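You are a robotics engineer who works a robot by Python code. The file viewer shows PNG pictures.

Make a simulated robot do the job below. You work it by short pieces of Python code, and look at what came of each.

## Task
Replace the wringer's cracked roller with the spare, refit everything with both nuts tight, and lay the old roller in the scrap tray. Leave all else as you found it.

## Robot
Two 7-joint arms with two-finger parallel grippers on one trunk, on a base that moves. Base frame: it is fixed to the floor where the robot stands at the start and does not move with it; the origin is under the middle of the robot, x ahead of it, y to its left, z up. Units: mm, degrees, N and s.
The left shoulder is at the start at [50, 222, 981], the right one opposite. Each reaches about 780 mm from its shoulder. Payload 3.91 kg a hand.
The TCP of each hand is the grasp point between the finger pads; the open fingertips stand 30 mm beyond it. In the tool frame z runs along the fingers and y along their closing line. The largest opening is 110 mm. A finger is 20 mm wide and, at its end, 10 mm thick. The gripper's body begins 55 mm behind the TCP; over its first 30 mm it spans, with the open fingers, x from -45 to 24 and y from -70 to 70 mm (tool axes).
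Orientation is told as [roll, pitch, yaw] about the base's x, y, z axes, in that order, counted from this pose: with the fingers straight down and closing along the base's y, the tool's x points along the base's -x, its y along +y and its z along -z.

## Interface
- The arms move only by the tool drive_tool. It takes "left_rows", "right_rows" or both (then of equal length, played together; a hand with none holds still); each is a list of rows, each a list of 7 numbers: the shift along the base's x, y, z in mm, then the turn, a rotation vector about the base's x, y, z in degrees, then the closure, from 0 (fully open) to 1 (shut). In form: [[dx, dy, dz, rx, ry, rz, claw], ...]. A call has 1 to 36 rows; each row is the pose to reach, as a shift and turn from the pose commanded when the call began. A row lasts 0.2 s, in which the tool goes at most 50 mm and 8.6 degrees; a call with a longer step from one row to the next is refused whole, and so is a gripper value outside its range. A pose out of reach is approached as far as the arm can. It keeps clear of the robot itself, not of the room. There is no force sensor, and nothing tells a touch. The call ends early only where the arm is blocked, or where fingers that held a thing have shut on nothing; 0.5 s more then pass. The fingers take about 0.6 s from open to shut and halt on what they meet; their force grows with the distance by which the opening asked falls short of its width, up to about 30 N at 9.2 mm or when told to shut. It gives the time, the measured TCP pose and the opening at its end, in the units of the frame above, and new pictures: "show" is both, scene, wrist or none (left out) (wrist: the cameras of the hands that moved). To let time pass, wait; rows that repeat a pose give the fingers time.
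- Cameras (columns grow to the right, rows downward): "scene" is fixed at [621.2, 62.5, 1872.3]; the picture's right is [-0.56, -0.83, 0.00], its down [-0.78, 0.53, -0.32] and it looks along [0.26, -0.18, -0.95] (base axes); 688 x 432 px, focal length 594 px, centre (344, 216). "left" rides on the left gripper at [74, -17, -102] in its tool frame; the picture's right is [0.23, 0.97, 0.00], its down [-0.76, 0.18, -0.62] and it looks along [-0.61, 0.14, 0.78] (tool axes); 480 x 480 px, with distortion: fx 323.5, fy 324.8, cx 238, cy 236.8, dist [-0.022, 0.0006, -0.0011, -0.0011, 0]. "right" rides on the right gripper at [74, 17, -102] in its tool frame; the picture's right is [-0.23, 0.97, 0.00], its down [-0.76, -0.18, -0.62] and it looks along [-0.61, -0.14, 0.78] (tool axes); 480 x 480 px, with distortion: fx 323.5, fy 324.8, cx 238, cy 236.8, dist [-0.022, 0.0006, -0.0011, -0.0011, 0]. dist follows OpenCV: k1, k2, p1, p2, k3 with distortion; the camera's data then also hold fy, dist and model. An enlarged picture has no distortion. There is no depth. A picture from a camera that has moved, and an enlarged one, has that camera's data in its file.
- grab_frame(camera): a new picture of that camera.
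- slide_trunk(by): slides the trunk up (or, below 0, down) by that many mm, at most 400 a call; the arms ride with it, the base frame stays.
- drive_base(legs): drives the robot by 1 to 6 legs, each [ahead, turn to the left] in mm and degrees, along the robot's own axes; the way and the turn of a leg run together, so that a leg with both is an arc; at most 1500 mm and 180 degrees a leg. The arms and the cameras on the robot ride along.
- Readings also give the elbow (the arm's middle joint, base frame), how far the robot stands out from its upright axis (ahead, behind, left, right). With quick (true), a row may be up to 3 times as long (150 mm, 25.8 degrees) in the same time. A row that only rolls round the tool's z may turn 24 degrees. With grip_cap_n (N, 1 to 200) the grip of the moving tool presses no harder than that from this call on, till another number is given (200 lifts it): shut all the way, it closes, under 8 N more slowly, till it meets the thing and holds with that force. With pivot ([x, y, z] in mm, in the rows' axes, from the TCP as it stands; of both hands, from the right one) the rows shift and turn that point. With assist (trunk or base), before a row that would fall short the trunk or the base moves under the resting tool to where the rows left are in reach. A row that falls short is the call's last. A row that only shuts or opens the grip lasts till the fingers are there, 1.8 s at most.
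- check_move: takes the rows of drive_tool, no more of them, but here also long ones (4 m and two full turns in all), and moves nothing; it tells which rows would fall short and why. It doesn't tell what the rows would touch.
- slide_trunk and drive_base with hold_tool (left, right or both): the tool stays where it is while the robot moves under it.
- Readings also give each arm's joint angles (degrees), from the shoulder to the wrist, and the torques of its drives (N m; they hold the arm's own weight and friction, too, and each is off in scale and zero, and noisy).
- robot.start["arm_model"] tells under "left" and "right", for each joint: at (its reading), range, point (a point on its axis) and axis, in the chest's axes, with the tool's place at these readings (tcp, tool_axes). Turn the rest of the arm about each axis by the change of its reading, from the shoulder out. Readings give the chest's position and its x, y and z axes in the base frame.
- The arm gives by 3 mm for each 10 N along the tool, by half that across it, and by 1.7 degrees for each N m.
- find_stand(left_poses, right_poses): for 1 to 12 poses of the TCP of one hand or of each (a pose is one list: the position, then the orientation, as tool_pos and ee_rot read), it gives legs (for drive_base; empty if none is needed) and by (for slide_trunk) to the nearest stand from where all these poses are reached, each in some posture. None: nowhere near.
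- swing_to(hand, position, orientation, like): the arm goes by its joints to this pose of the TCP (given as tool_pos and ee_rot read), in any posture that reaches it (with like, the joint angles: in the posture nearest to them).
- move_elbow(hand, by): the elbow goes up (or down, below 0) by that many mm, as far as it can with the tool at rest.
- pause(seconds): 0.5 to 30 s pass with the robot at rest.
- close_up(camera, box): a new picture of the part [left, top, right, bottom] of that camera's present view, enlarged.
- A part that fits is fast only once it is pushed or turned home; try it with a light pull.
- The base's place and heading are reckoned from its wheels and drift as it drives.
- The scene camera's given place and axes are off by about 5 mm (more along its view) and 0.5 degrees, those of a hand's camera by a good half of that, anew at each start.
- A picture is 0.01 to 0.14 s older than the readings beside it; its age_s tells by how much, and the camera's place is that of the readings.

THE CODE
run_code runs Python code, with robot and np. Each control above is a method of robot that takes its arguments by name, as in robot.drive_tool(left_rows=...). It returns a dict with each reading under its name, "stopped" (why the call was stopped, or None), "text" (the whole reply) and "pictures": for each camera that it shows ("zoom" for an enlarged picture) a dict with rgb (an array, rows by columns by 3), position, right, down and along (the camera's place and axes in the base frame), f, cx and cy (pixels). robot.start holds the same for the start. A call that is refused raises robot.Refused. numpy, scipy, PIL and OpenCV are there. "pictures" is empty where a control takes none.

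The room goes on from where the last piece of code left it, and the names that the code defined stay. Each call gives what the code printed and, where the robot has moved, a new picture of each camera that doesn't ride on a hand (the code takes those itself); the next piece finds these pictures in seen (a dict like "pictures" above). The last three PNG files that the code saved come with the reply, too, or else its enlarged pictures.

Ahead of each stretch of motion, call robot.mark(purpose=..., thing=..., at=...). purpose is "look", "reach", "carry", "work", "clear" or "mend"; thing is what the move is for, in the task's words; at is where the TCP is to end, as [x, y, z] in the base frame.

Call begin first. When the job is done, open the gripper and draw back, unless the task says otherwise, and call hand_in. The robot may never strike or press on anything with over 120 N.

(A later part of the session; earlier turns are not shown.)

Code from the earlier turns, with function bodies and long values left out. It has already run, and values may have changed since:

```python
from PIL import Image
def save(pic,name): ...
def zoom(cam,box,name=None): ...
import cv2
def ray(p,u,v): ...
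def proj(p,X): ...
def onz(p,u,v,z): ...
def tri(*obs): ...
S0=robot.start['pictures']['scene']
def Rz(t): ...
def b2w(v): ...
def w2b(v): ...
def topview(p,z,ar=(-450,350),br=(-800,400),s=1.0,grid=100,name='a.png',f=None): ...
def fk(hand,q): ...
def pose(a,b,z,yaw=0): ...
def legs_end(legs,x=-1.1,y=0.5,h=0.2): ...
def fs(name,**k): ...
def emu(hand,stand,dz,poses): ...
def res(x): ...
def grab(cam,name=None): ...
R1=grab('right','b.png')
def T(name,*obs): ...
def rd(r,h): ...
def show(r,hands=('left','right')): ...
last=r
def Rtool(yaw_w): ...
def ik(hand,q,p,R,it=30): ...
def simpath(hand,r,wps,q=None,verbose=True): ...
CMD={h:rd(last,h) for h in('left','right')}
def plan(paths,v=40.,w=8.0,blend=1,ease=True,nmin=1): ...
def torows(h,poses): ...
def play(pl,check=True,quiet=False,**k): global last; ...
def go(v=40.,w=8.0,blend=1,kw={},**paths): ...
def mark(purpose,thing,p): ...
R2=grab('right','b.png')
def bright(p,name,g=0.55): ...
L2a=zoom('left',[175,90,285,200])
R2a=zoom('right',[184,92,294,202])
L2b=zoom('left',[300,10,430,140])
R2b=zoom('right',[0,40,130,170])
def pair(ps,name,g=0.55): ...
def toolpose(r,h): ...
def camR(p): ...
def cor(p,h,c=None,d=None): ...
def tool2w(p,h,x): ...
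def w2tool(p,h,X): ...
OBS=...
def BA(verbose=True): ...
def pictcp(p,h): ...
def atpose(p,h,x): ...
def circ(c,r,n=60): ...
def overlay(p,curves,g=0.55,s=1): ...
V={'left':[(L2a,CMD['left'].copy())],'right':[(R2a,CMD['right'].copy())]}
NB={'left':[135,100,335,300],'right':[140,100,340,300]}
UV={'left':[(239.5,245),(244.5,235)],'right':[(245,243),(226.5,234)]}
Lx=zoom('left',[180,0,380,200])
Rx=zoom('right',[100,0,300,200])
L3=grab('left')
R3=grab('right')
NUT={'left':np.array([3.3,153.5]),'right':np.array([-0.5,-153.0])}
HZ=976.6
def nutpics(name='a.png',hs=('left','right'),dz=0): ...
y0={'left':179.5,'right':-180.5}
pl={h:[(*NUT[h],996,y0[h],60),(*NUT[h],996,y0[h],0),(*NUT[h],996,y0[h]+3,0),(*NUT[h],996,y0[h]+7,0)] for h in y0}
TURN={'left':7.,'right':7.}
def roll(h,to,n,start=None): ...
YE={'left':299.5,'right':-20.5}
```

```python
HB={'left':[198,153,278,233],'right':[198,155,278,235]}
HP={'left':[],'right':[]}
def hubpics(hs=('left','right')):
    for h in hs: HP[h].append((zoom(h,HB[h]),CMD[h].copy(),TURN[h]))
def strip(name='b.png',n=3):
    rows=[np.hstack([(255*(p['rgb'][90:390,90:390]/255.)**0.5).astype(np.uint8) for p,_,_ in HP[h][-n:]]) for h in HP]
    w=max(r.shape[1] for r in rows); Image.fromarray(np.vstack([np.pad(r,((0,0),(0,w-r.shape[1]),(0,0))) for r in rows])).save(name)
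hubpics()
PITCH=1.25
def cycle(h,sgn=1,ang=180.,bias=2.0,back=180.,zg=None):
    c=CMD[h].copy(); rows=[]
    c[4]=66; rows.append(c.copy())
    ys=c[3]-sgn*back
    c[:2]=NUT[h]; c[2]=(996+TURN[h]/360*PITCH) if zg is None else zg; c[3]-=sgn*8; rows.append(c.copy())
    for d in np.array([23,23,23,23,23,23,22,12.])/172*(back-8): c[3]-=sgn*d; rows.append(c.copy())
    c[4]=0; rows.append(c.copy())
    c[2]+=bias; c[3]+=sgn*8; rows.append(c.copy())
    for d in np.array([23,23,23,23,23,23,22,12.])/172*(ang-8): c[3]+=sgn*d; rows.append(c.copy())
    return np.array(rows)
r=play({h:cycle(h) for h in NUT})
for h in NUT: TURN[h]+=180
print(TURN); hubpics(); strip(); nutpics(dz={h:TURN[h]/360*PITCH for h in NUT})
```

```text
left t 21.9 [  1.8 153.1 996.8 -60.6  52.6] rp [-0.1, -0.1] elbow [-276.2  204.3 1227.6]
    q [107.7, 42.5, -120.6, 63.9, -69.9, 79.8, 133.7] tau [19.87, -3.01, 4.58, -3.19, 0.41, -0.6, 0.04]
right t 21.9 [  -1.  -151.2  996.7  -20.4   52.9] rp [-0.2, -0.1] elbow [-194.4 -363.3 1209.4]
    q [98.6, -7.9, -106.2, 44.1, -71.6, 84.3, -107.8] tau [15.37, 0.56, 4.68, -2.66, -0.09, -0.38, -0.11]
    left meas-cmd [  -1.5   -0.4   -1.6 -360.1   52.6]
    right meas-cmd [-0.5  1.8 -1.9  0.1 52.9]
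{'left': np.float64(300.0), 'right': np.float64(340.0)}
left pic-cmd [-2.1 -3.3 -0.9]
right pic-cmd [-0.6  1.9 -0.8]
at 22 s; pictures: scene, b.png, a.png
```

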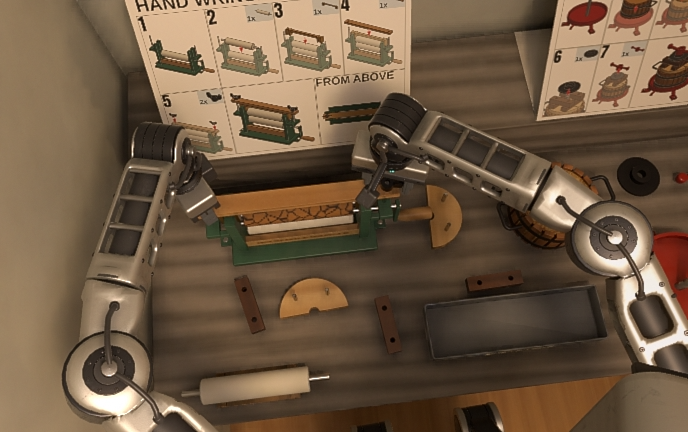

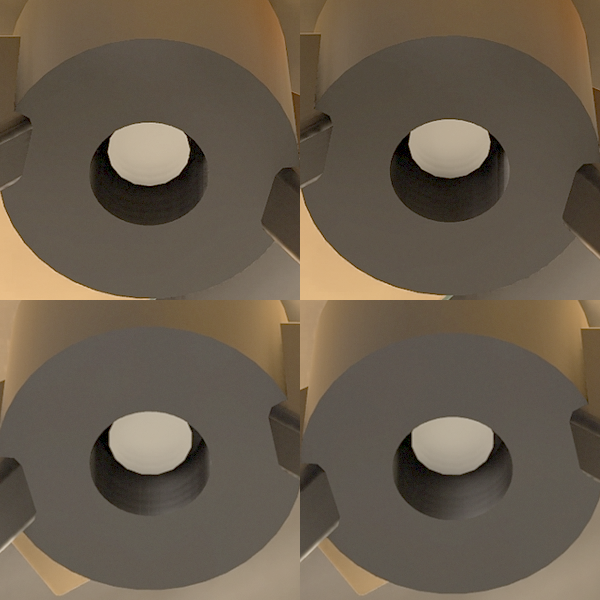

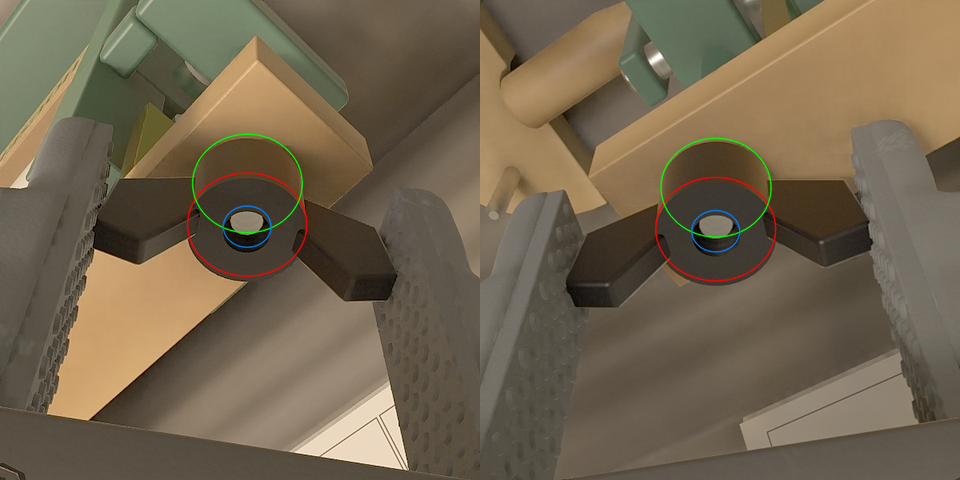

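```python
def gap(p):
    g=cv2.GaussianBlur((255*(p['rgb'].mean(2)/255.)**0.5).astype(np.float32),(0,0),1.0)
    sub=g[190:335,165:315]
    hub=np.median(g[325:350,215:265])
    m=(sub<hub*0.8); ys,xs=np.nonzero(m)
    cx=int(round((np.percentile(xs,1)+np.percentile(xs,99))/2))+165
    cx=int(np.clip(cx,228,252))
    pr=g[:,cx-6:cx+7].mean(1); d=np.gradient(pr)
    def peak(d,a,b):
        i=a+int(np.argmax(d[a:b])); return i+0.5*(d[i-1]-d[i+1])/(d[i-1]-2*d[i]+d[i+1])
    rim=peak(d,292,335); stud=peak(-d,int(rim)-98,int(rim)-25)
    return round(float(rim-stud),1),round(float(rim),1),cx
for h in HP: print(h,[gap(p) for p,_,_ in HP[h]])
for i in range(3):
    r=play({h:cycle(h) for h in NUT},quiet=True)
    for h in NUT: TURN[h]+=180
    hubpics(); odd=False
    for h in NUT:
        g0,g1=gap(HP[h][-2][0]),gap(HP[h][-1][0])
        print(h,TURN[h],g1,'rise px',round(g1[0]-g0[0],1),(rd(r,h)-CMD[h])[[0,1,2,4]],r[h+'_joint torques'],w2b(r[h+'_elbow']))
        if not 2.5<g1[0]-g0[0]<7: odd=True
    if odd: break
strip(n=4)
```

```text
left [(39.8, 314.9, 238), (44.4, 311.7, 237)]
right [(41.4, 305.2, 239), (45.3, 309.4, 243)]
left 480.0 (48.8, 325.6, 235) rise px 4.4 [-2.3 -0.8 -1.7 52.6] [20.12, -2.9, 4.76, -2.38, 0.23, -1.09, 0.09] [-276.2  204.3 1227.6]
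right 520.0 (49.6, 307.7, 243) rise px 4.3 [-0.9  0.9 -1.4 52.9] [15.95, 1.04, 4.49, -2.23, -0.17, -0.5, -0.11] [-196.  -364.6 1210.5]
left 660.0 (53.4, 320.0, 236) rise px 4.6 [-1.  -0.5 -2.4 52.6] [21.11, -2.78, 4.89, -2.96, 0.46, -0.33, 0.05] [-279.6  205.7 1232.2]
right 700.0 (54.9, 307.9, 243) rise px 5.3 [-0.7  0.8 -1.6 52.9] [15.1, 2.05, 4.46, -2.39, -0.34, -0.45, -0.14] [-195.7 -365.  1209.6]
left 840.0 (57.2, 309.7, 239) rise px 3.8 [-1.4 -1.7 -1.3 52.6] [19.28, -3.01, 4.34, -2.77, 0.36, -0.31, 0.04] [-278.4  204.5 1230.3]
right 880.0 (59.3, 314.3, 242) rise px 4.4 [-0.8  0.8 -2.2 52.9] [17.4, 1.44, 4.29, -2.92, -0.2, -0.28, -0.06] [-193.8 -363.8 1212.8]
at 38 s; pictures: scene, b.png
```

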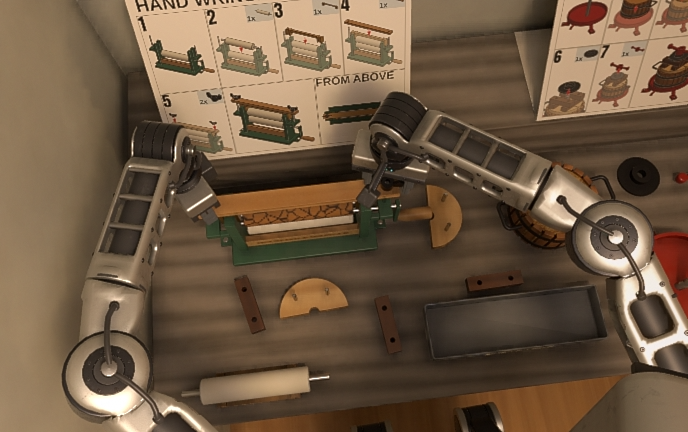

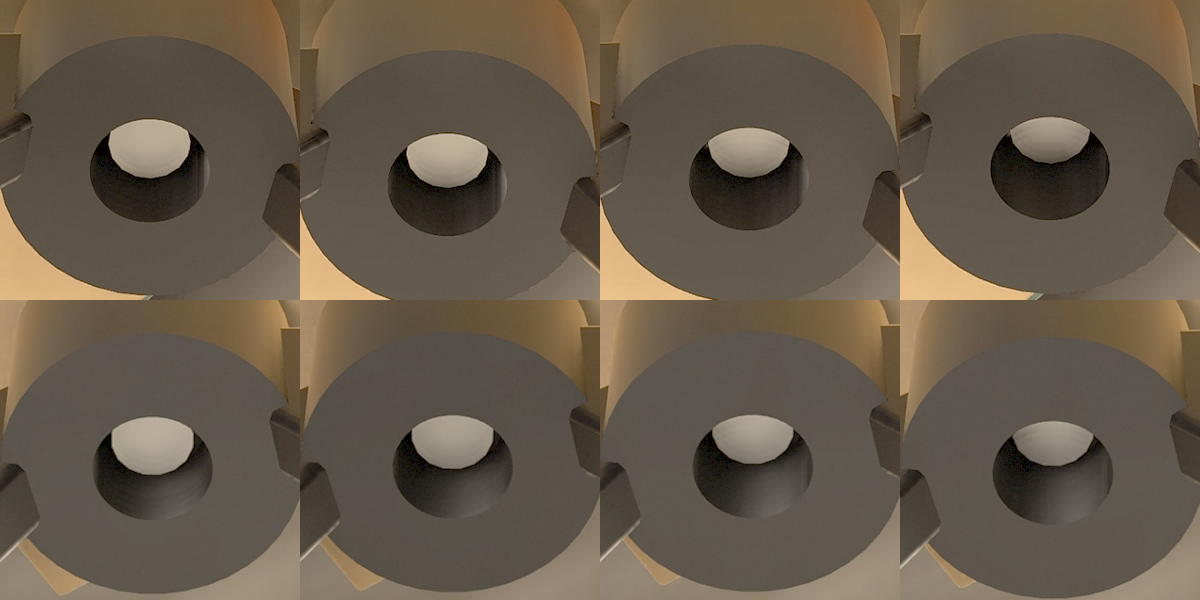

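```python
def unscrew(n,hs=('left','right')):
    for i in range(n):
        r=play({h:cycle(h) for h in hs},quiet=True)
        for h in hs: TURN[h]+=180
        hubpics(hs); odd=False
        for h in hs:
            g0,g1=gap(HP[h][-2][0]),gap(HP[h][-1][0])
            print(h,TURN[h],g1,'rise px',round(g1[0]-g0[0],1),(rd(r,h)-CMD[h])[[0,1,2,4]],r[h+'_joint torques'],w2b(r[h+'_elbow']))
            if not 3.0<g1[0]-g0[0]<6.5: odd=True
        if odd: break
    strip(n=4)
unscrew(3)
```

```text
left 1020.0 (61.7, 311.2, 239) rise px 4.5 [-1.3 -1.8 -1.7 52.6] [19.98, -2.49, 4.58, -2.62, 0.43, -0.58, 0.07] [-278.6  202.4 1233.9]
right 1060.0 (63.3, 306.4, 241) rise px 4.0 [ 0.6  1.1 -0.4 52.9] [17.03, 1.54, 4.93, -2.66, -0.13, -0.45, -0.07] [-194.5 -367.9 1209.4]
left 1200.0 (66.2, 314.3, 239) rise px 4.5 [-0.8 -0.4 -1.2 52.6] [21.96, -2.8, 5.01, -3.2, 0.07, -1.08, 0.06] [-281.4  204.4 1238.1]
right 1240.0 (67.7, 309.7, 243) rise px 4.4 [ 0.1  2.3 -0.3 52.9] [15.24, 1.23, 4.35, -3.09, -0.26, -0.24, -0.13] [-196.  -364.2 1212.1]
left 1380.0 (70.4, 320.0, 237) rise px 4.2 [-1.1  0.  -1.4 52.6] [20.26, -3.19, 4.76, -2.83, 0.28, -1.09, 0.08] [-279.8  206.9 1232. ]
right 1420.0 (71.9, 308.2, 241) rise px 4.2 [ 0.2  2.2 -0.4 52.9] [15.82, 0.49, 4.46, -2.13, 0.0, -0.32, 0.0] [-193.2 -364.9 1210.8]
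at 54 s; pictures: scene, b.png
```

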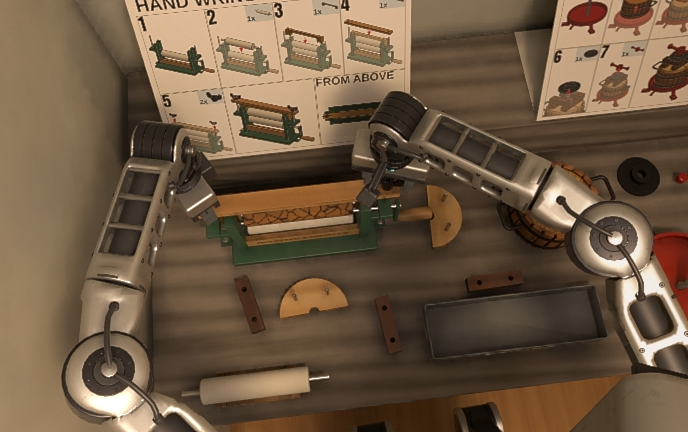

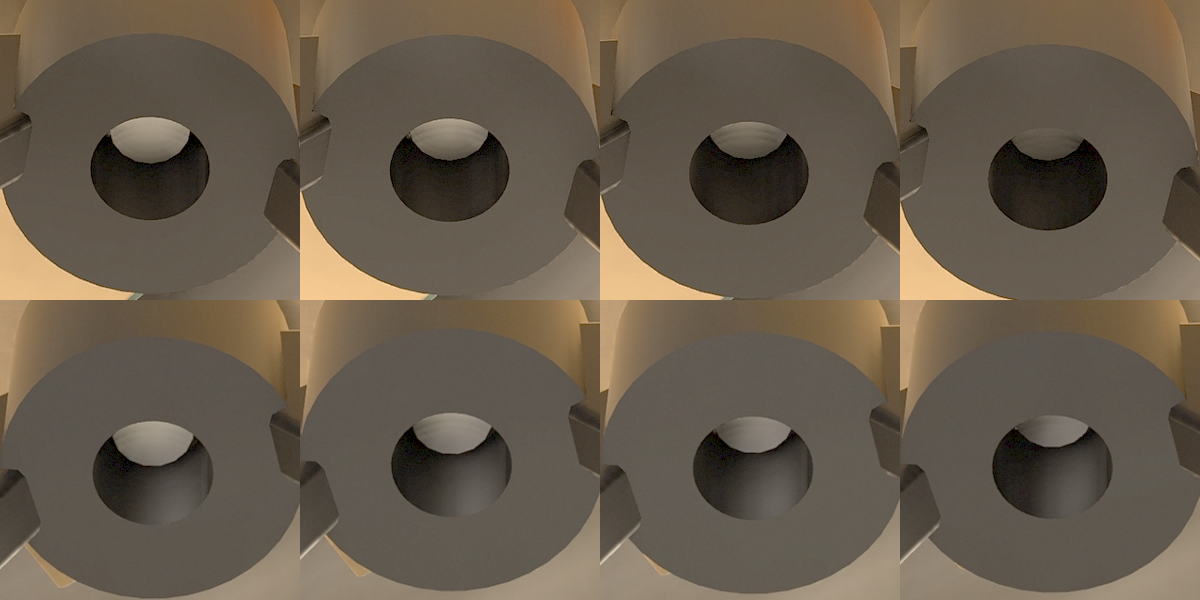

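```python
nutpics(dz={h:TURN[h]/360*PITCH for h in NUT})
unscrew(3)
nutpics('c.png',dz={h:TURN[h]/360*PITCH for h in NUT})
```

```text
left pic-cmd [-2.  -0.5  0.3]
right pic-cmd [-1.2  0.7 -2.5]
left 1560.0 (87.0, 317.1, 238) rise px 16.6 [-1.8 -1.6 -1.2 52.6] [18.34, -3.21, 4.38, -2.76, 0.34, -0.89, 0.04] [-277.8  202.  1235.6]
right 1600.0 (78.4, 299.6, 239) rise px 6.5 [ 0.5  2.   0.7 52.9] [14.32, 0.31, 3.82, -1.62, 0.13, -0.08, -0.04] [-193.7 -367.3 1213.2]
left pic-cmd [-1.8 -2.4 -1. ]
right pic-cmd [ 0.4  1.1 -0.5]
at 59 s; pictures: scene, a.png, b.png, c.png
```

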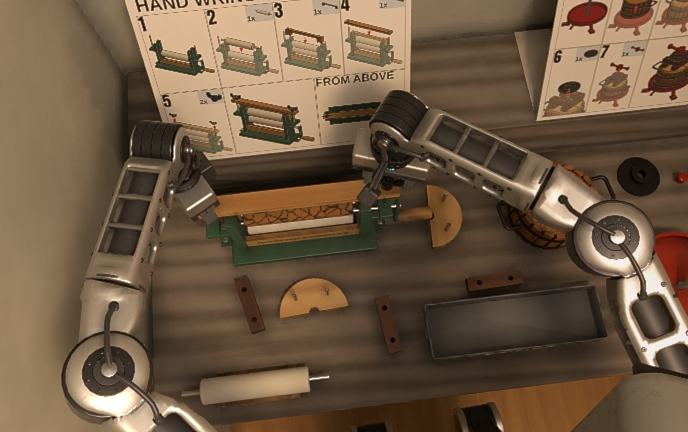

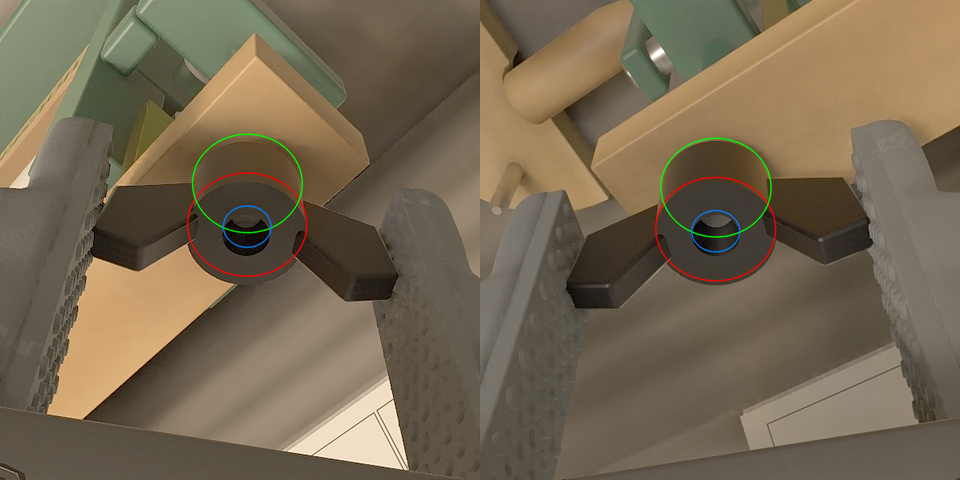

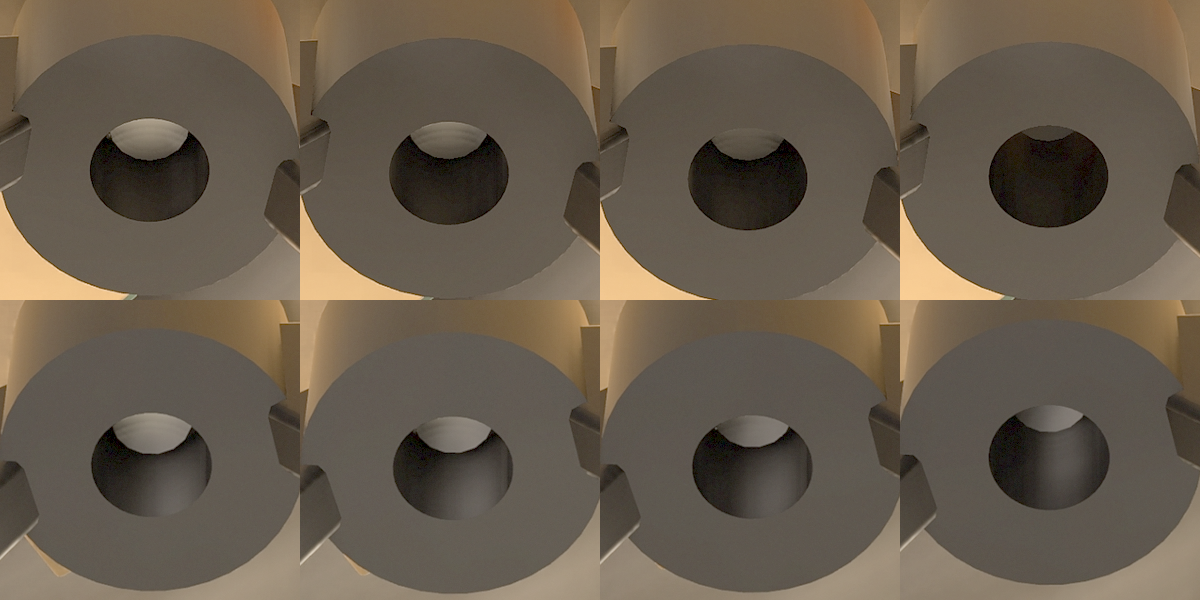

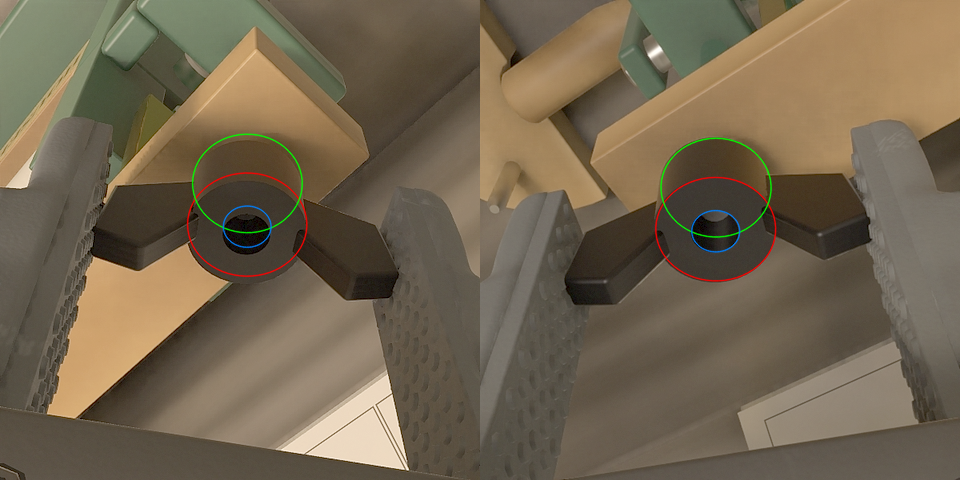

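```python
REL={h:CMD[h].copy() for h in CMD}; print(REL)
RELPIC={h:V[h][-1] for h in CMD}; THRPIC={h:V[h][-2] for h in CMD}
mark('carry','the two wing nuts',[-205,-60,800])
def dz(h,d): c=CMD[h].copy(); c[2]+=d; return c
r=play({h:[dz(h,2),dz(h,5)] for h in NUT})
nutpics(dz={h:CMD[h][2]-996 for h in NUT})
```

```text
{'left': array([   3.3,  153.5, 1002.8,  299.5,    0. ]), 'right': array([  -0.5, -153. , 1002.9,  -20.5,    0. ])}
left t 60.2 [   2.2  151.4 1006.8  -60.5   52.6] rp [0.0, -0.1] elbow [-279.4  204.2 1235.1]
    q [108.5, 42.4, -120.2, 63.5, -69.8, 80.8, 133.6] tau [18.53, -2.32, 3.98, -3.38, 0.1, -0.23, -0.01]
right t 60.2 [  -1.  -151.4 1007.   -20.5   52.9] rp [0.2, 0.0] elbow [-193.7 -364.  1212.3]
    q [99.1, -7.8, -104.7, 43.8, -72.2, 85.5, -107.9] tau [14.55, 0.52, 4.02, -2.07, 0.08, -0.02, -0.06]
    left meas-cmd [  -1.1   -2.1   -1.  -360.    52.6]
    right meas-cmd [-0.5  1.6 -0.9  0.  52.9]
left pic-cmd [-1.2 -2.2 -0.8]
right pic-cmd [0.2 1.  0.6]
at 60 s; pictures: scene, a.png
```

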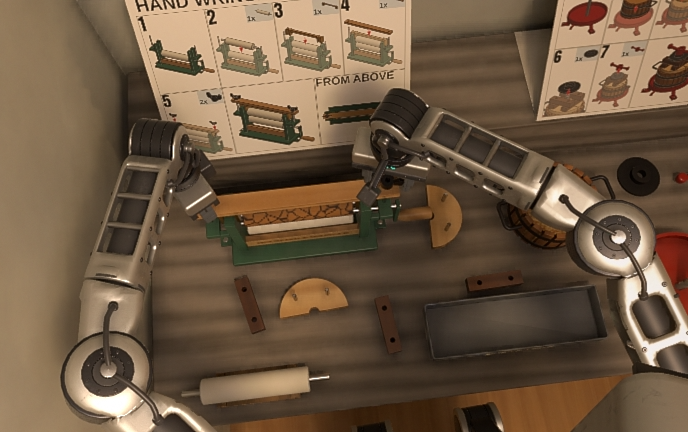

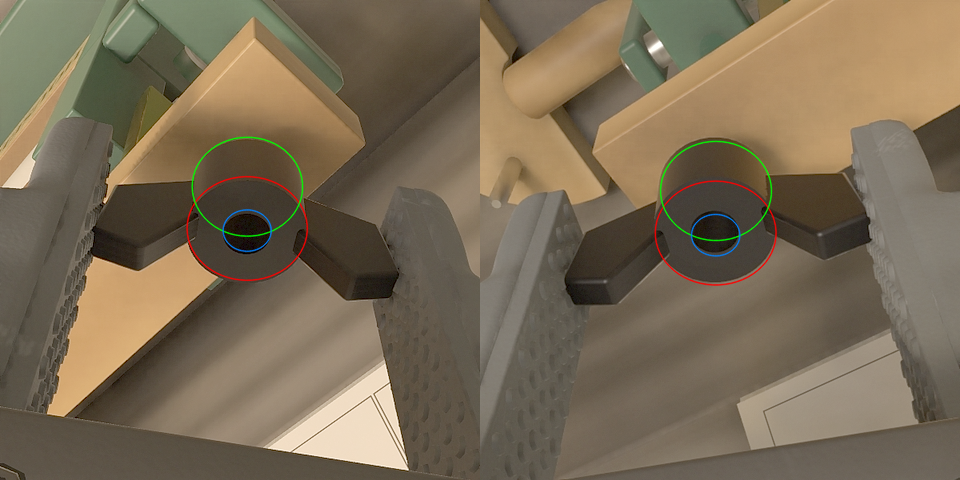

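```python
def blob(p,u,v,rad):
    g=p['rgb'].astype(float).sum(2); u0,v0=int(round(u)),int(round(v))
    sub=g[v0-rad:v0+rad+1,u0-rad:u0+rad+1]; yy,xx=np.mgrid[-rad:rad+1,-rad:rad+1]
    ring=np.median(sub[(np.hypot(xx,yy)>rad-1.5)&(np.hypot(xx,yy)<=rad)]); lo=np.percentile(sub[np.hypot(xx,yy)<rad*0.45],80)
    w=np.clip((ring*0.9-sub)/(ring*0.9-lo),0,1)*(np.hypot(xx,yy)<=rad)
    return float(u0+(w*xx).sum()/w.sum()),float(v0+(w*yy).sum()/w.sum())
VL1,VR1=V['left'][1][0],V['right'][1][0]
new=[('h2','left','L3',VL1,*blob(VL1,261,312.5,14)),
('k1','right','R3',VR1,*blob(VR1,274.5,315.5,14)),('k2','right','R3',VR1,*blob(VR1,306.5,395,13)),
('k1','right','R2',R2b,*blob(R2b,*proj(R2b,onz(R2,82.5,92,780)),26)),('k2','right','R2',R2b,*blob(R2b,*proj(R2b,onz(R2,37.5,111.5,780)),26)),
('k1','left','L3',L3,*blob(L3,414,255.5,5)),
('m1','right','R3',R3,*blob(R3,411.5,184.5,6)),('m2','right','R3',R3,*blob(R3,469,172,6)),
('m1','right','R1',R1,*blob(R1,319,76,6)),('m2','right','R1',R1,*blob(R1,271.5,86.5,6)),
('hubL','left','L2',L2a,239.5,245),('hubL','left','L3',VL1,244.5,235),('hubR','right','R2',R2a,245,243),('hubR','right','R3',VR1,226.5,234),
('peg1','right','R3',R3,388.5,101.5),('peg2','right','R3',R3,398,17.5)]
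for o in new: print(o[0],o[2],o[4:])
OBS+=new
DV,PX=BA()
def vert(p,top,bot,z):
    X=onz(p,*top,z); o,d=ray(p,*bot); t=np.linalg.lstsq(np.c_[d,[0,0,1]],X-o,rcond=None)[0]; return X,t[1]
c=cor(L2b,'left',d=DV['L2']); zt=PX['h1'][2]
print('block height',vert(c,(445,147),(414,136),zt)[1],vert(c,(59,250),(44,233),zt)[1])
c=cor(L3,'left',d=DV['L3'])
topview(cor(R1,'right',d=DV['R1']),PX['m1'][2],ar=(-250,80),br=(-600,-100),s=2,grid=50,name='a.png')
topview(S0,781,ar=(-360,80),br=(-560,300),s=1.5,grid=50,name='b.png')
```

```text
h2 L3 (260.87220849636134, 312.2566981667163)
k1 R3 (274.5820839895644, 314.8992449835892)
k2 R3 (306.51832470172496, 394.5301520334988)
k1 R2 (305.5502511526629, 196.86593569082166)
k2 R2 (142.38654154245503, 264.3274725720427)
k1 L3 (413.99859920896506, 256.78526697429135)
m1 R3 (411.7019360706861, 183.76450103950103)
m2 R3 (468.6162747386457, 171.82229147525516)
m1 R1 (318.6274937523826, 76.11230886526324)
m2 R1 (271.5076973468719, 86.55805764821487)
hubL L2 (239.5, 245)
hubL L3 (244.5, 235)
hubR R2 (245, 243)
hubR R3 (226.5, 234)
peg1 R3 (388.5, 101.5)
peg2 R3 (398, 17.5)
{'left': [-1.06, -0.25, -0.36, -0.33, -0.19, 0.31], 'right': [-1.88, -0.11, 0.39, -0.0, 0.33, 0.13]} [9.96, 1.05, 30.0] cost 27.216085467396667
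[-0.5  0.8  0.5 -0.4  0.3 -0.   0.7  0.8 -1.2 -2.  -0.4  0.2 -0.3  1.4
  0.6  0.2  0.3 -0.   0.5 -0.5]
[-0.2  0.4  0.  -0.5 -0.9  0.  -0.1 -0.6  0.1 -0.  -0.  -0.1  0.8  0.3
  0.6 -0.2 -0.2  0.3 -0.  -0.2 -0.2  0.5 -0.2 -0.1  0.1 -1.1  0.  -0.5
  0.2  0.1  0.6 -0.2  0.1 -0.1 -1.5  3.9 -0.2  0.2 -0.2  0.1 -0.2  0.2
 -0.2  0.2  0.1  0.2  0.3 -0.3 -0.2  0.4 -0.5 -0.4  0.   0.5 -0.   0. ]
barFR [ -16.6 -173.8  957.3]
boltR [  -0.7 -152.6  765.1]
h1 [-103.7  121.9  782.3]
h2 [-162.1  108.   782.4]
hubL [  1.7 151.4 977.8]
hubR [  -0.3 -152.8  977.3]
k1 [-172.4 -133.4  775.3]
k2 [-232.6 -139.4  775.4]
m1 [-148.1 -318.4  776.5]
m2 [-147.3 -379.   776.3]
peg1 [ -36.4 -275.6  814.3]
peg2 [  23.5 -280.4  814.1]
block height 19.3861299671194 22.23621494953933
at 60 s; pictures: a.png, b.png
```

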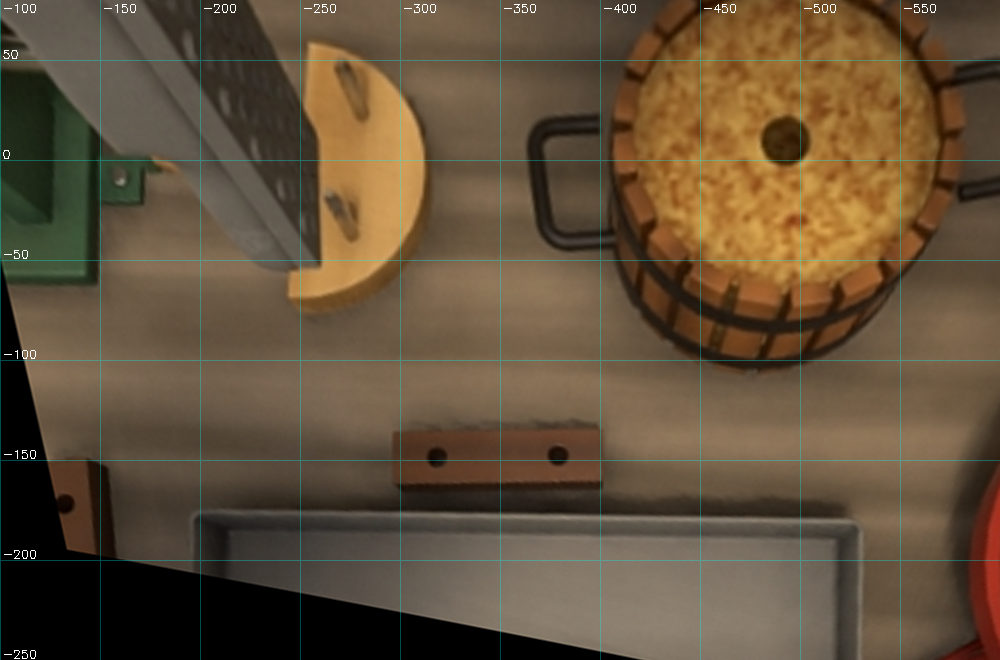

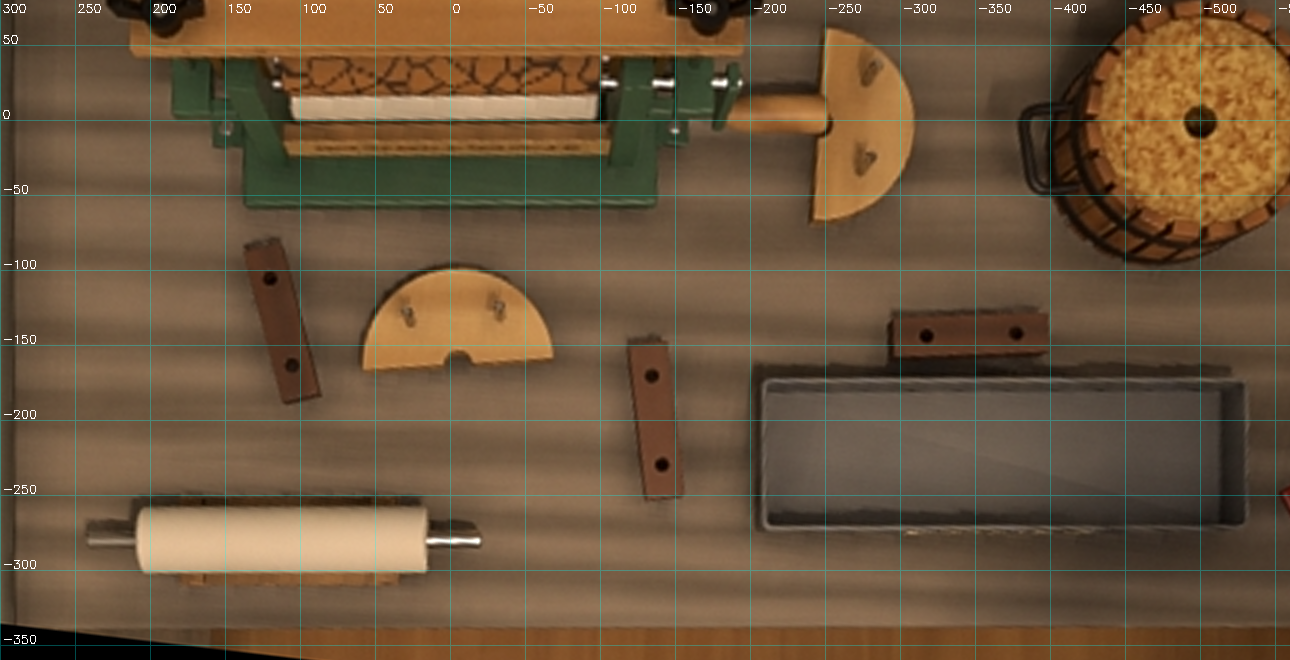

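```python
wl=[(*NUT['left'],1032,299.5,0),(-100,75,1010,255,0),(-255,-68,850,184,0),(-260,-72,812,180,0)]
wr=[(*NUT['right'],1032,-20.5,0),(-25,-285,1050,-20.5,0),(-66,-500,1060,-20.5,0),(-70,-520,1060,-20.5,0)]
simpath('left',last,[(w[0],w[1],w[2],w[3]-360) for w in wl]); simpath('right',last,wr)
pl=plan({'left':wl,'right':wr},v=[14,42,42,25]); print(len(pl['left'])); print(pl['left'][:5])
print(robot.check_move(**{h+'_rows':torows(h,pl[h]) for h in pl})['text'])
```

```text
[   3.3  153.5 1032.   -60.5] q [ 110.8   41.9 -119.7   62.   -69.2   84.   132.8] elbow [-280.4  201.3 1245. ] max b 203 err 0.0
[-100.   75. 1010. -105.] q [ 116.1   54.  -119.2  101.2  -76.6   79.9  115.4] elbow [-329.   244.4 1246.1] max b 244 err 0.0
[-255.  -68.  850. -176.] q [  95.8   36.8 -127.6  129.7 -109.6   61.2   98.7] elbow [-253.4  181.7 1184.7] max b 246 err 0.0
[-260.  -72.  812. -180.] q [  90.3   33.7 -130.1  126.  -116.    58.5   97.9] elbow [-244.8  169.  1160. ] max b 246 err 0.0
[  -0.5 -153.  1032.   -20.5] q [ 101.3   -8.6 -103.6   41.8  -71.2   88.3 -109. ] elbow [-198.2 -363.2 1224. ] max b -363 err 0.0
[ -25.  -285.  1050.   -20.5] q [ 107.5   19.8 -104.5   75.7  -72.    86.2 -104.5] elbow [-205.7 -509.7 1252.9] max b -363 err 0.0
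[ -66.  -500.  1060.   -20.5] q [ 113.8   55.1 -108.1   93.9  -76.6   90.9 -121.1] elbow [-303.7 -663.5 1240.9] max b -363 err 0.0
[ -70.  -520.  1060.   -20.5] q [ 114.3   57.9 -108.4   94.   -77.2   91.6 -123.7] elbow [-314.6 -672.6 1237.5] max b -363 err 0.0
20
[[   3.3  153.5 1011.4  299.5    0. ]
 [   2.9  153.2 1021.   299.3    0. ]
 [  -3.9  148.  1028.2  296.4    0. ]
 [ -19.2  136.4 1027.2  289.8    0. ]
 [ -37.5  122.5 1023.3  281.9    0. ]]
every row is in reach
at 60 s; pictures: scene
```

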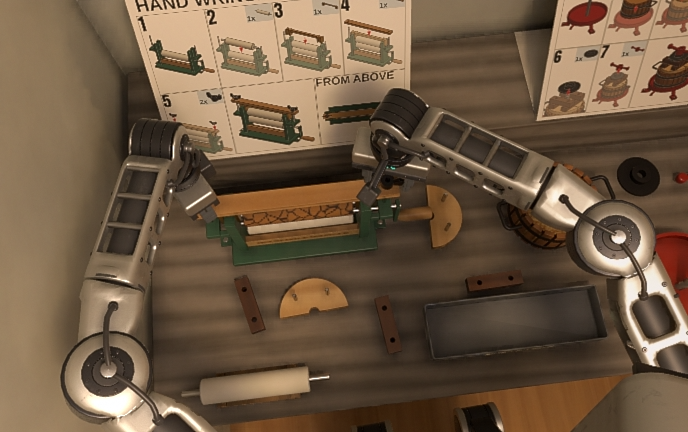

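```python
def simrows(h,poses,r=None):
    r=r or last
    C=np.array(r['chest position']); Rc=Rz(np.radians(-25.75)); q=np.array(r[h+'_joint angles']); els=[]; prev=CMD[h]
    for x in poses:
        for f in (0.5,1):
            y=prev+(np.array(x)-prev)*f
            q,e=ik(h,q,Rc.T@(b2w(y[:3])-C),Rc.T@Rtool(y[3]-27.6))
            els.append(w2b(Rc@fk(h,q)[2][3]+C))
        prev=np.array(x,float)
    return np.array(els),q
_play=play
def play(pl,lim=216,**k):
    if 'left' in pl:
        els,q=simrows('left',pl['left'])
        if els[:,1].max()>lim: raise RuntimeError('elbow too near the wall %s'%els[:,1].max())
    return _play(pl,**k)
def chk(h,wps): return robot.check_move(**{h+'_rows':torows(h,wps)})['text']
wl=[(*NUT['left'],1032,299.5,0),(-15,40,1022,272,0),(-85,-55,985,238,0),(-203,-62,850,186,0),(-208,-62,812,180,0)]
wr=[(*NUT['right'],1032,-20.5,0),(-18,-262,1045,-20.5,0),(-40,-380,1055,-20.5,0),(-66,-505,1060,-20.5,0),(-70,-520,1060,-20.5,0)]
pl=plan({'left':wl,'right':wr},v=[14,42,42,42,25]); print(len(pl['left']))
els,q=simrows('left',pl['left']); print(els[:,1].max(),els[-1],q)
rest=[(-208,-62,860,170,0),(-85,-50,1010,120,0),(0,0,1020,90,0),(0,0,975,90,0),(0,0,1020,90,0),(-90,-70,1010,90,0),(-300,-174,860,90,0),(-307,-174,788,90,0),(-300,-174,860,90,0),(-90,-70,1010,90,0),(0,0,1020,90,0),(-105,-204,1000,90,0),(-105,-204,810,90,0),(-105,-204,1000,90,0),(0,0,1020,90,0),(-225,-360,900,90,0),(-225,-360,797,90,0)]
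print(robot.check_move(left_rows=torows('left',wl+rest[:9]),right_rows=torows('right',wr+[wr[-1]]*9))['text'])
print(robot.check_move(left_rows=torows('left',wl+rest[9:]),right_rows=torows('right',wr+[wr[-1]]*len(rest[9:])))['text'])
simpath('left',last,[(w[0],w[1],w[2],w[3]-360) for w in wl+rest]);
```

```text
20
202.1954220351645 [-246.2  170.7 1168.3] [  92.1   34.  -128.9  116.5 -107.3   55.9   85.3]
every row is in reach
every row is in reach
[   3.3  153.5 1032.   -60.5] q [ 110.8   41.9 -119.7   62.   -69.2   84.   132.8] elbow [-280.4  201.3 1245. ] max b 203 err 0.0
[ -15.   40. 1022.  -88.] q [ 110.8   36.6 -116.8   76.8  -70.5   80.8  124.9] elbow [-264.7  179.1 1251.7] max b 203 err 0.0
[ -85.  -55.  985. -122.] q [ 109.1   33.8 -115.    97.5  -75.7   74.4  114.5] elbow [-254.8  166.8 1247.7] max b 203 err 0.0
[-203.  -62.  850. -174.] q [  96.9   36.4 -126.2  119.6 -101.9   59.5   89. ] elbow [-252.3  179.7 1189.8] max b 203 err 0.0
[-208.  -62.  812. -180.] q [  92.1   34.2 -128.9  116.6 -107.4   55.9   85.5] elbow [-245.7  170.9 1168.3] max b 203 err 0.0
[-208.  -62.  860. -190.] q [  99.5   36.4 -127.3  121.6 -100.7   59.2   73.9] elbow [-253.5  179.8 1200.8] max b 203 err 0.0
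[ -85.  -50. 1010. -240.] q [ 111.6   34.9 -113.8   97.5  -73.6   77.3   -4.6] elbow [-261.2  171.1 1258. ] max b 203 err 0.0
[   0.    0. 1020. -270.] q [ 106.2   30.7 -110.6   71.9  -72.9   83.1  -54.1] elbow [-243.5  152.4 1238.9] max b 203 err 0.0
[   0.    0.  975. -270.] q [ 101.9   30.7 -112.2   72.4  -75.1   78.2  -53.5] elbow [-239.1  152.5 1219.1] max b 203 err 0.0
[   0.    0. 1020. -270.] q [ 106.2   30.7 -110.6   71.9  -72.9   83.1  -54.1] elbow [-243.5  152.4 1238.9] max b 203 err 0.0
[ -90.  -70. 1010. -270.] q [ 109.9   32.8 -111.    97.9  -74.6   78.3  -31.3] elbow [-253.5  161.9 1253.2] max b 203 err 0.0
[-300. -174.  860. -270.] q [  94.    12.2 -121.1  127.6 -106.4   63.9   26.4] elbow [-203.2   63.9 1181.6] max b 203 err 0.0
[-307. -174.  788. -270.] q [  84.1    9.1 -128.5  120.2 -117.8   60.3   29. ] elbow [-203.7   49.3 1128.9] max b 203 err 0.0
[-300. -174.  860. -270.] q [  94.    12.2 -121.1  127.6 -106.4   63.9   26.5] elbow [-203.2   63.8 1181.8] max b 203 err 0.0
[ -90.  -70. 1010. -270.] q [ 110.4   32.7 -111.7   97.9  -74.2   77.8  -31.4] elbow [-253.8  161.1 1255.5] max b 203 err 0.0
[   0.    0. 1020. -270.] q [ 106.6   30.6 -111.4   71.9  -72.4   82.7  -54.2] elbow [-243.6  151.8 1240.5] max b 203 err 0.0
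[-105. -204. 1000. -270.] q [ 107.6   11.  -108.7   89.   -71.9   75.7  -18.8] elbow [-213.6   55.5 1255. ] max b 203 err 0.0
[-105. -204.  810. -270.] q [  87.5    4.7 -121.1   79.   -86.3   58.8  -17.7] elbow [-199.2   25.1 1148.2] max b 203 err 0.0
[-105. -204. 1000. -270.] q [ 107.6   11.  -108.8   89.   -71.9   75.7  -18.8] elbow [-213.6   55.4 1255.1] max b 203 err 0.0
[   0.    0. 1020. -270.] q [ 106.6   30.6 -111.4   71.9  -72.3   82.7  -54.3] elbow [-243.6  151.8 1240.6] max b 203 err 0.0
[-225. -360.  900. -270.] q [  96.8  -17.9 -111.6   83.   -80.    67.4    6. ] elbow [-216.7  -92.2 1197.2] max b 203 err 0.0
[-225. -360.  797. -270.] q [  84.   -22.1 -122.6   73.3  -86.6   59.4    4.4] elbow [-225.8 -110.9 1132.8] max b 203 err 0.0
at 60 s; pictures: scene
```

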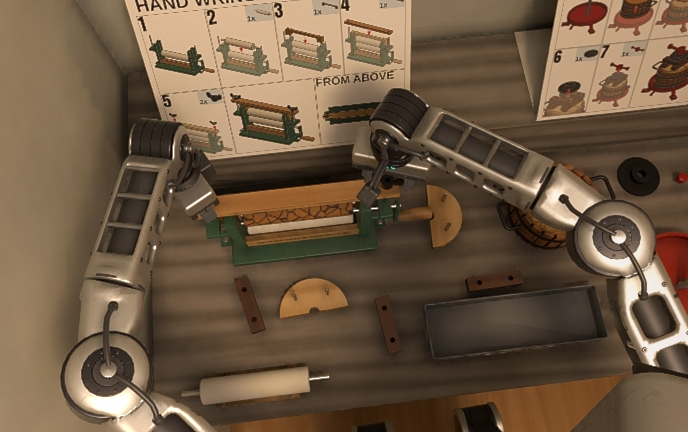

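```python
mark('carry','the wing nuts',[-208,-62,792])
r=play(pl)
L4=grab('left','a.png'); R4=grab('right','b.png'); P4={h:CMD[h].copy() for h in CMD}
L4a=zoom('left',NB['left']); R4a=zoom('right',NB['right']); pair([L4a,R4a],'c.png')
```

```text
STOPPED stopped in row 5 (left hand): the held thing left the tool; the commanded pose is now the measured one
left t 61.7 [  -5.4  101.3 1027.8  -72.7    0. ] rp [0.2, -0.1] elbow [-275.9  198.1 1245.9]
    q [111.2, 40.5, -118.3, 70.7, -70.2, 82.3, 130.4] tau [16.76, -2.05, 3.87, -2.79, 0.04, -0.14, 0.03]
right t 61.7 [  -9.4 -198.  1037.5  -20.4    0. ] rp [0.1, 0.1] elbow [-191.6 -421.1 1240.4]
    q [105.0, 2.7, -105.9, 57.7, -69.1, 85.7, -105.7] tau [13.43, 0.83, 4.19, -2.58, -0.02, 0.04, -0.06]
    left meas-cmd [ 202.6  163.3  215.8 -252.7    0. ]
    right meas-cmd [ 60.6 322.  -22.5   0.1   0. ]
t: 61.7
left_tool_pos: [989.5, 28.7, 1027.8]
left_ee_rot: [0.2, -0.1, -100.3]
left_width: 0.0
left_joint angles: [111.2, 40.5, -118.3, 70.7, -70.2, 82.3, 130.4]
left_joint torques: [16.76, -2.05, 3.87, -2.79, 0.04, -0.14, 0.03]
left_elbow: [794.6, 239.8, 1245.9]
right_tool_pos: [847.2, -234.7, 1037.5]
right_ee_rot: [0.1, 0.1, -48.0]
right_width: 0.0
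right_joint angles: [105.0, 2.7, -105.9, 57.7, -69.1, 85.7, -105.7]
right_joint torques: [13.43, 0.83, 4.19, -2.58, -0.02, 0.04, -0.06]
right_elbow: [582.4, -348.0, 1240.4]
left joints allow a turn about the tool's z of: [300.0, -40.0]
right joints allow a turn about the tool's z of: [290.0, -60.0]
trunk travel left (down, up): [-413.0, 70.0]
robot x, y, heading: [368.6, -2.7, -25.9]
stands out: [604.0, 293.0, 472.0, 293.0]
chest position: [369.6, -3.7, 1170.3]
chest axes: [[0.9008, -0.4342, 0.0], [0.4342, 0.9008, -0.0001], [0.0, 0.0001, 1.0]]
stopped in row 5 (left hand): the held thing left the tool; the commanded pose is now the measured one
Traceback (most recent call last):
  File "code36", line 3, in <module>
    r=play(pl)
  File "code35", line 17, in play
    return _play(pl,**k)
  File "code19", line 30, in play
    if r['stopped']: print(r['text']); raise RuntimeError('stopped')
                                       ^^^^^^^^^^^^^^^^^^^^^^^^^^^^^
RuntimeError: stopped
at 62 s; pictures: scene
```

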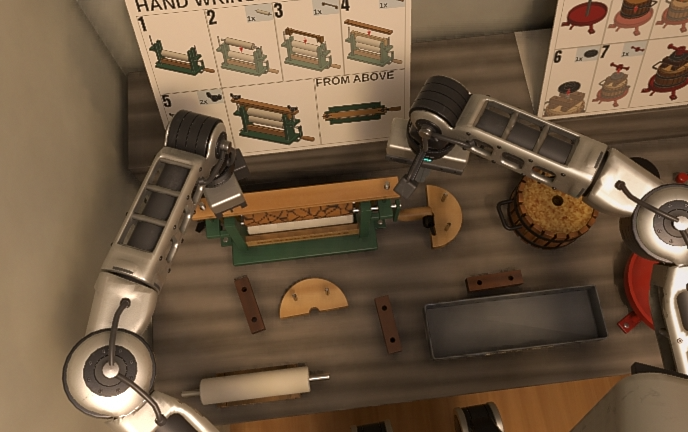

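```python
for h in CMD: CMD[h]=rd(last,h)
CMD['left'][3]+=360; print(CMD)
Sa=zoom('scene',[150,170,270,270]); Sb=zoom('scene',[370,165,490,265]); pair([Sa,Sb],'a.png',0.7)
L4=grab('left'); R4=grab('right'); pair([L4,R4],'b.png',0.7)
print(pictcp(L4,'left'),pictcp(R4,'right'))
```

```text
{'left': array([  -5.4,  101.3, 1027.8,  287.3,    0. ]), 'right': array([  -9.4, -198. , 1037.5,  -20.4,    0. ])}
[  -5.7   99.7 1026.8  -72.6    0.2   -0.2] [  -8.  -199.3 1038.3  -20.5    0.1    0.2]
at 62 s; pictures: a.png, b.png
```

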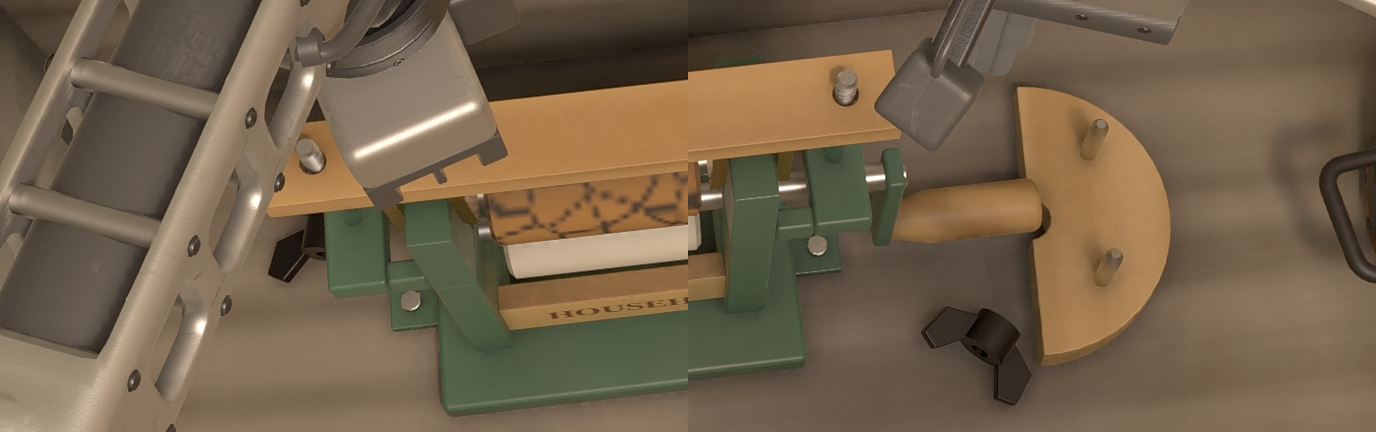

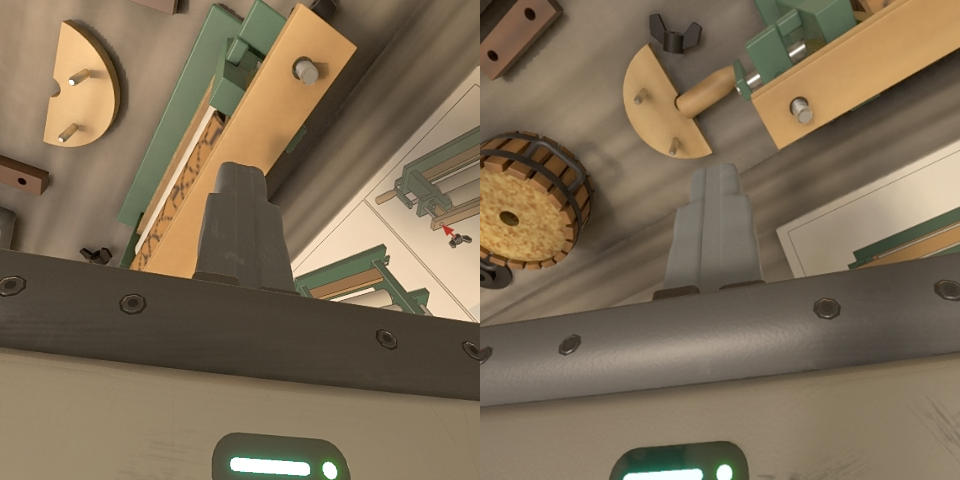

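```python
R4a=zoom('right',[155,0,235,80]); L4a=zoom('left',[55,215,135,295]); L4b=zoom('left',[280,0,360,80])
pair([R4a,L4a,L4b],'a.png',0.5)
for n,uv in (('L hub',(318,235)),('L wingtip',(278,277)),('L wing corner',(276,241))): print(n,w2b(onz(Sa,*uv,765)))
for n,uv in (('R hub',(992-688,336)),('R tip1',(928-688,339)),('R tip2',(1005-688,401)),('bolt',(817-688,245))): print(n,w2b(onz(Sb,*uv,765)))
print('boltL',w2b(onz(Sa,411,300,765)))
R4s=zoom('right',[265,60,365,160]); L4s=zoom('left',[265,0,365,100]); pair([R4s,L4s],'b.png',0.7)
topview(Sa,762,ar=(-80,130),br=(100,310),s=3,grid=20,name='c.png')
```

```text
L hub [ 35.3 191.8 765. ]
L wingtip [ 17.5 210.5 765. ]
L wing corner [ 34.6 210.8 765. ]
R hub [ -51.2 -223.9  765. ]
R tip1 [ -49.2 -195.2  765. ]
R tip2 [ -81.6 -224.9  765. ]
bolt [   0.5 -151.7  765. ]
boltL [ -0.3 151.6 765. ]
at 62 s; pictures: a.png, b.png, c.png
```

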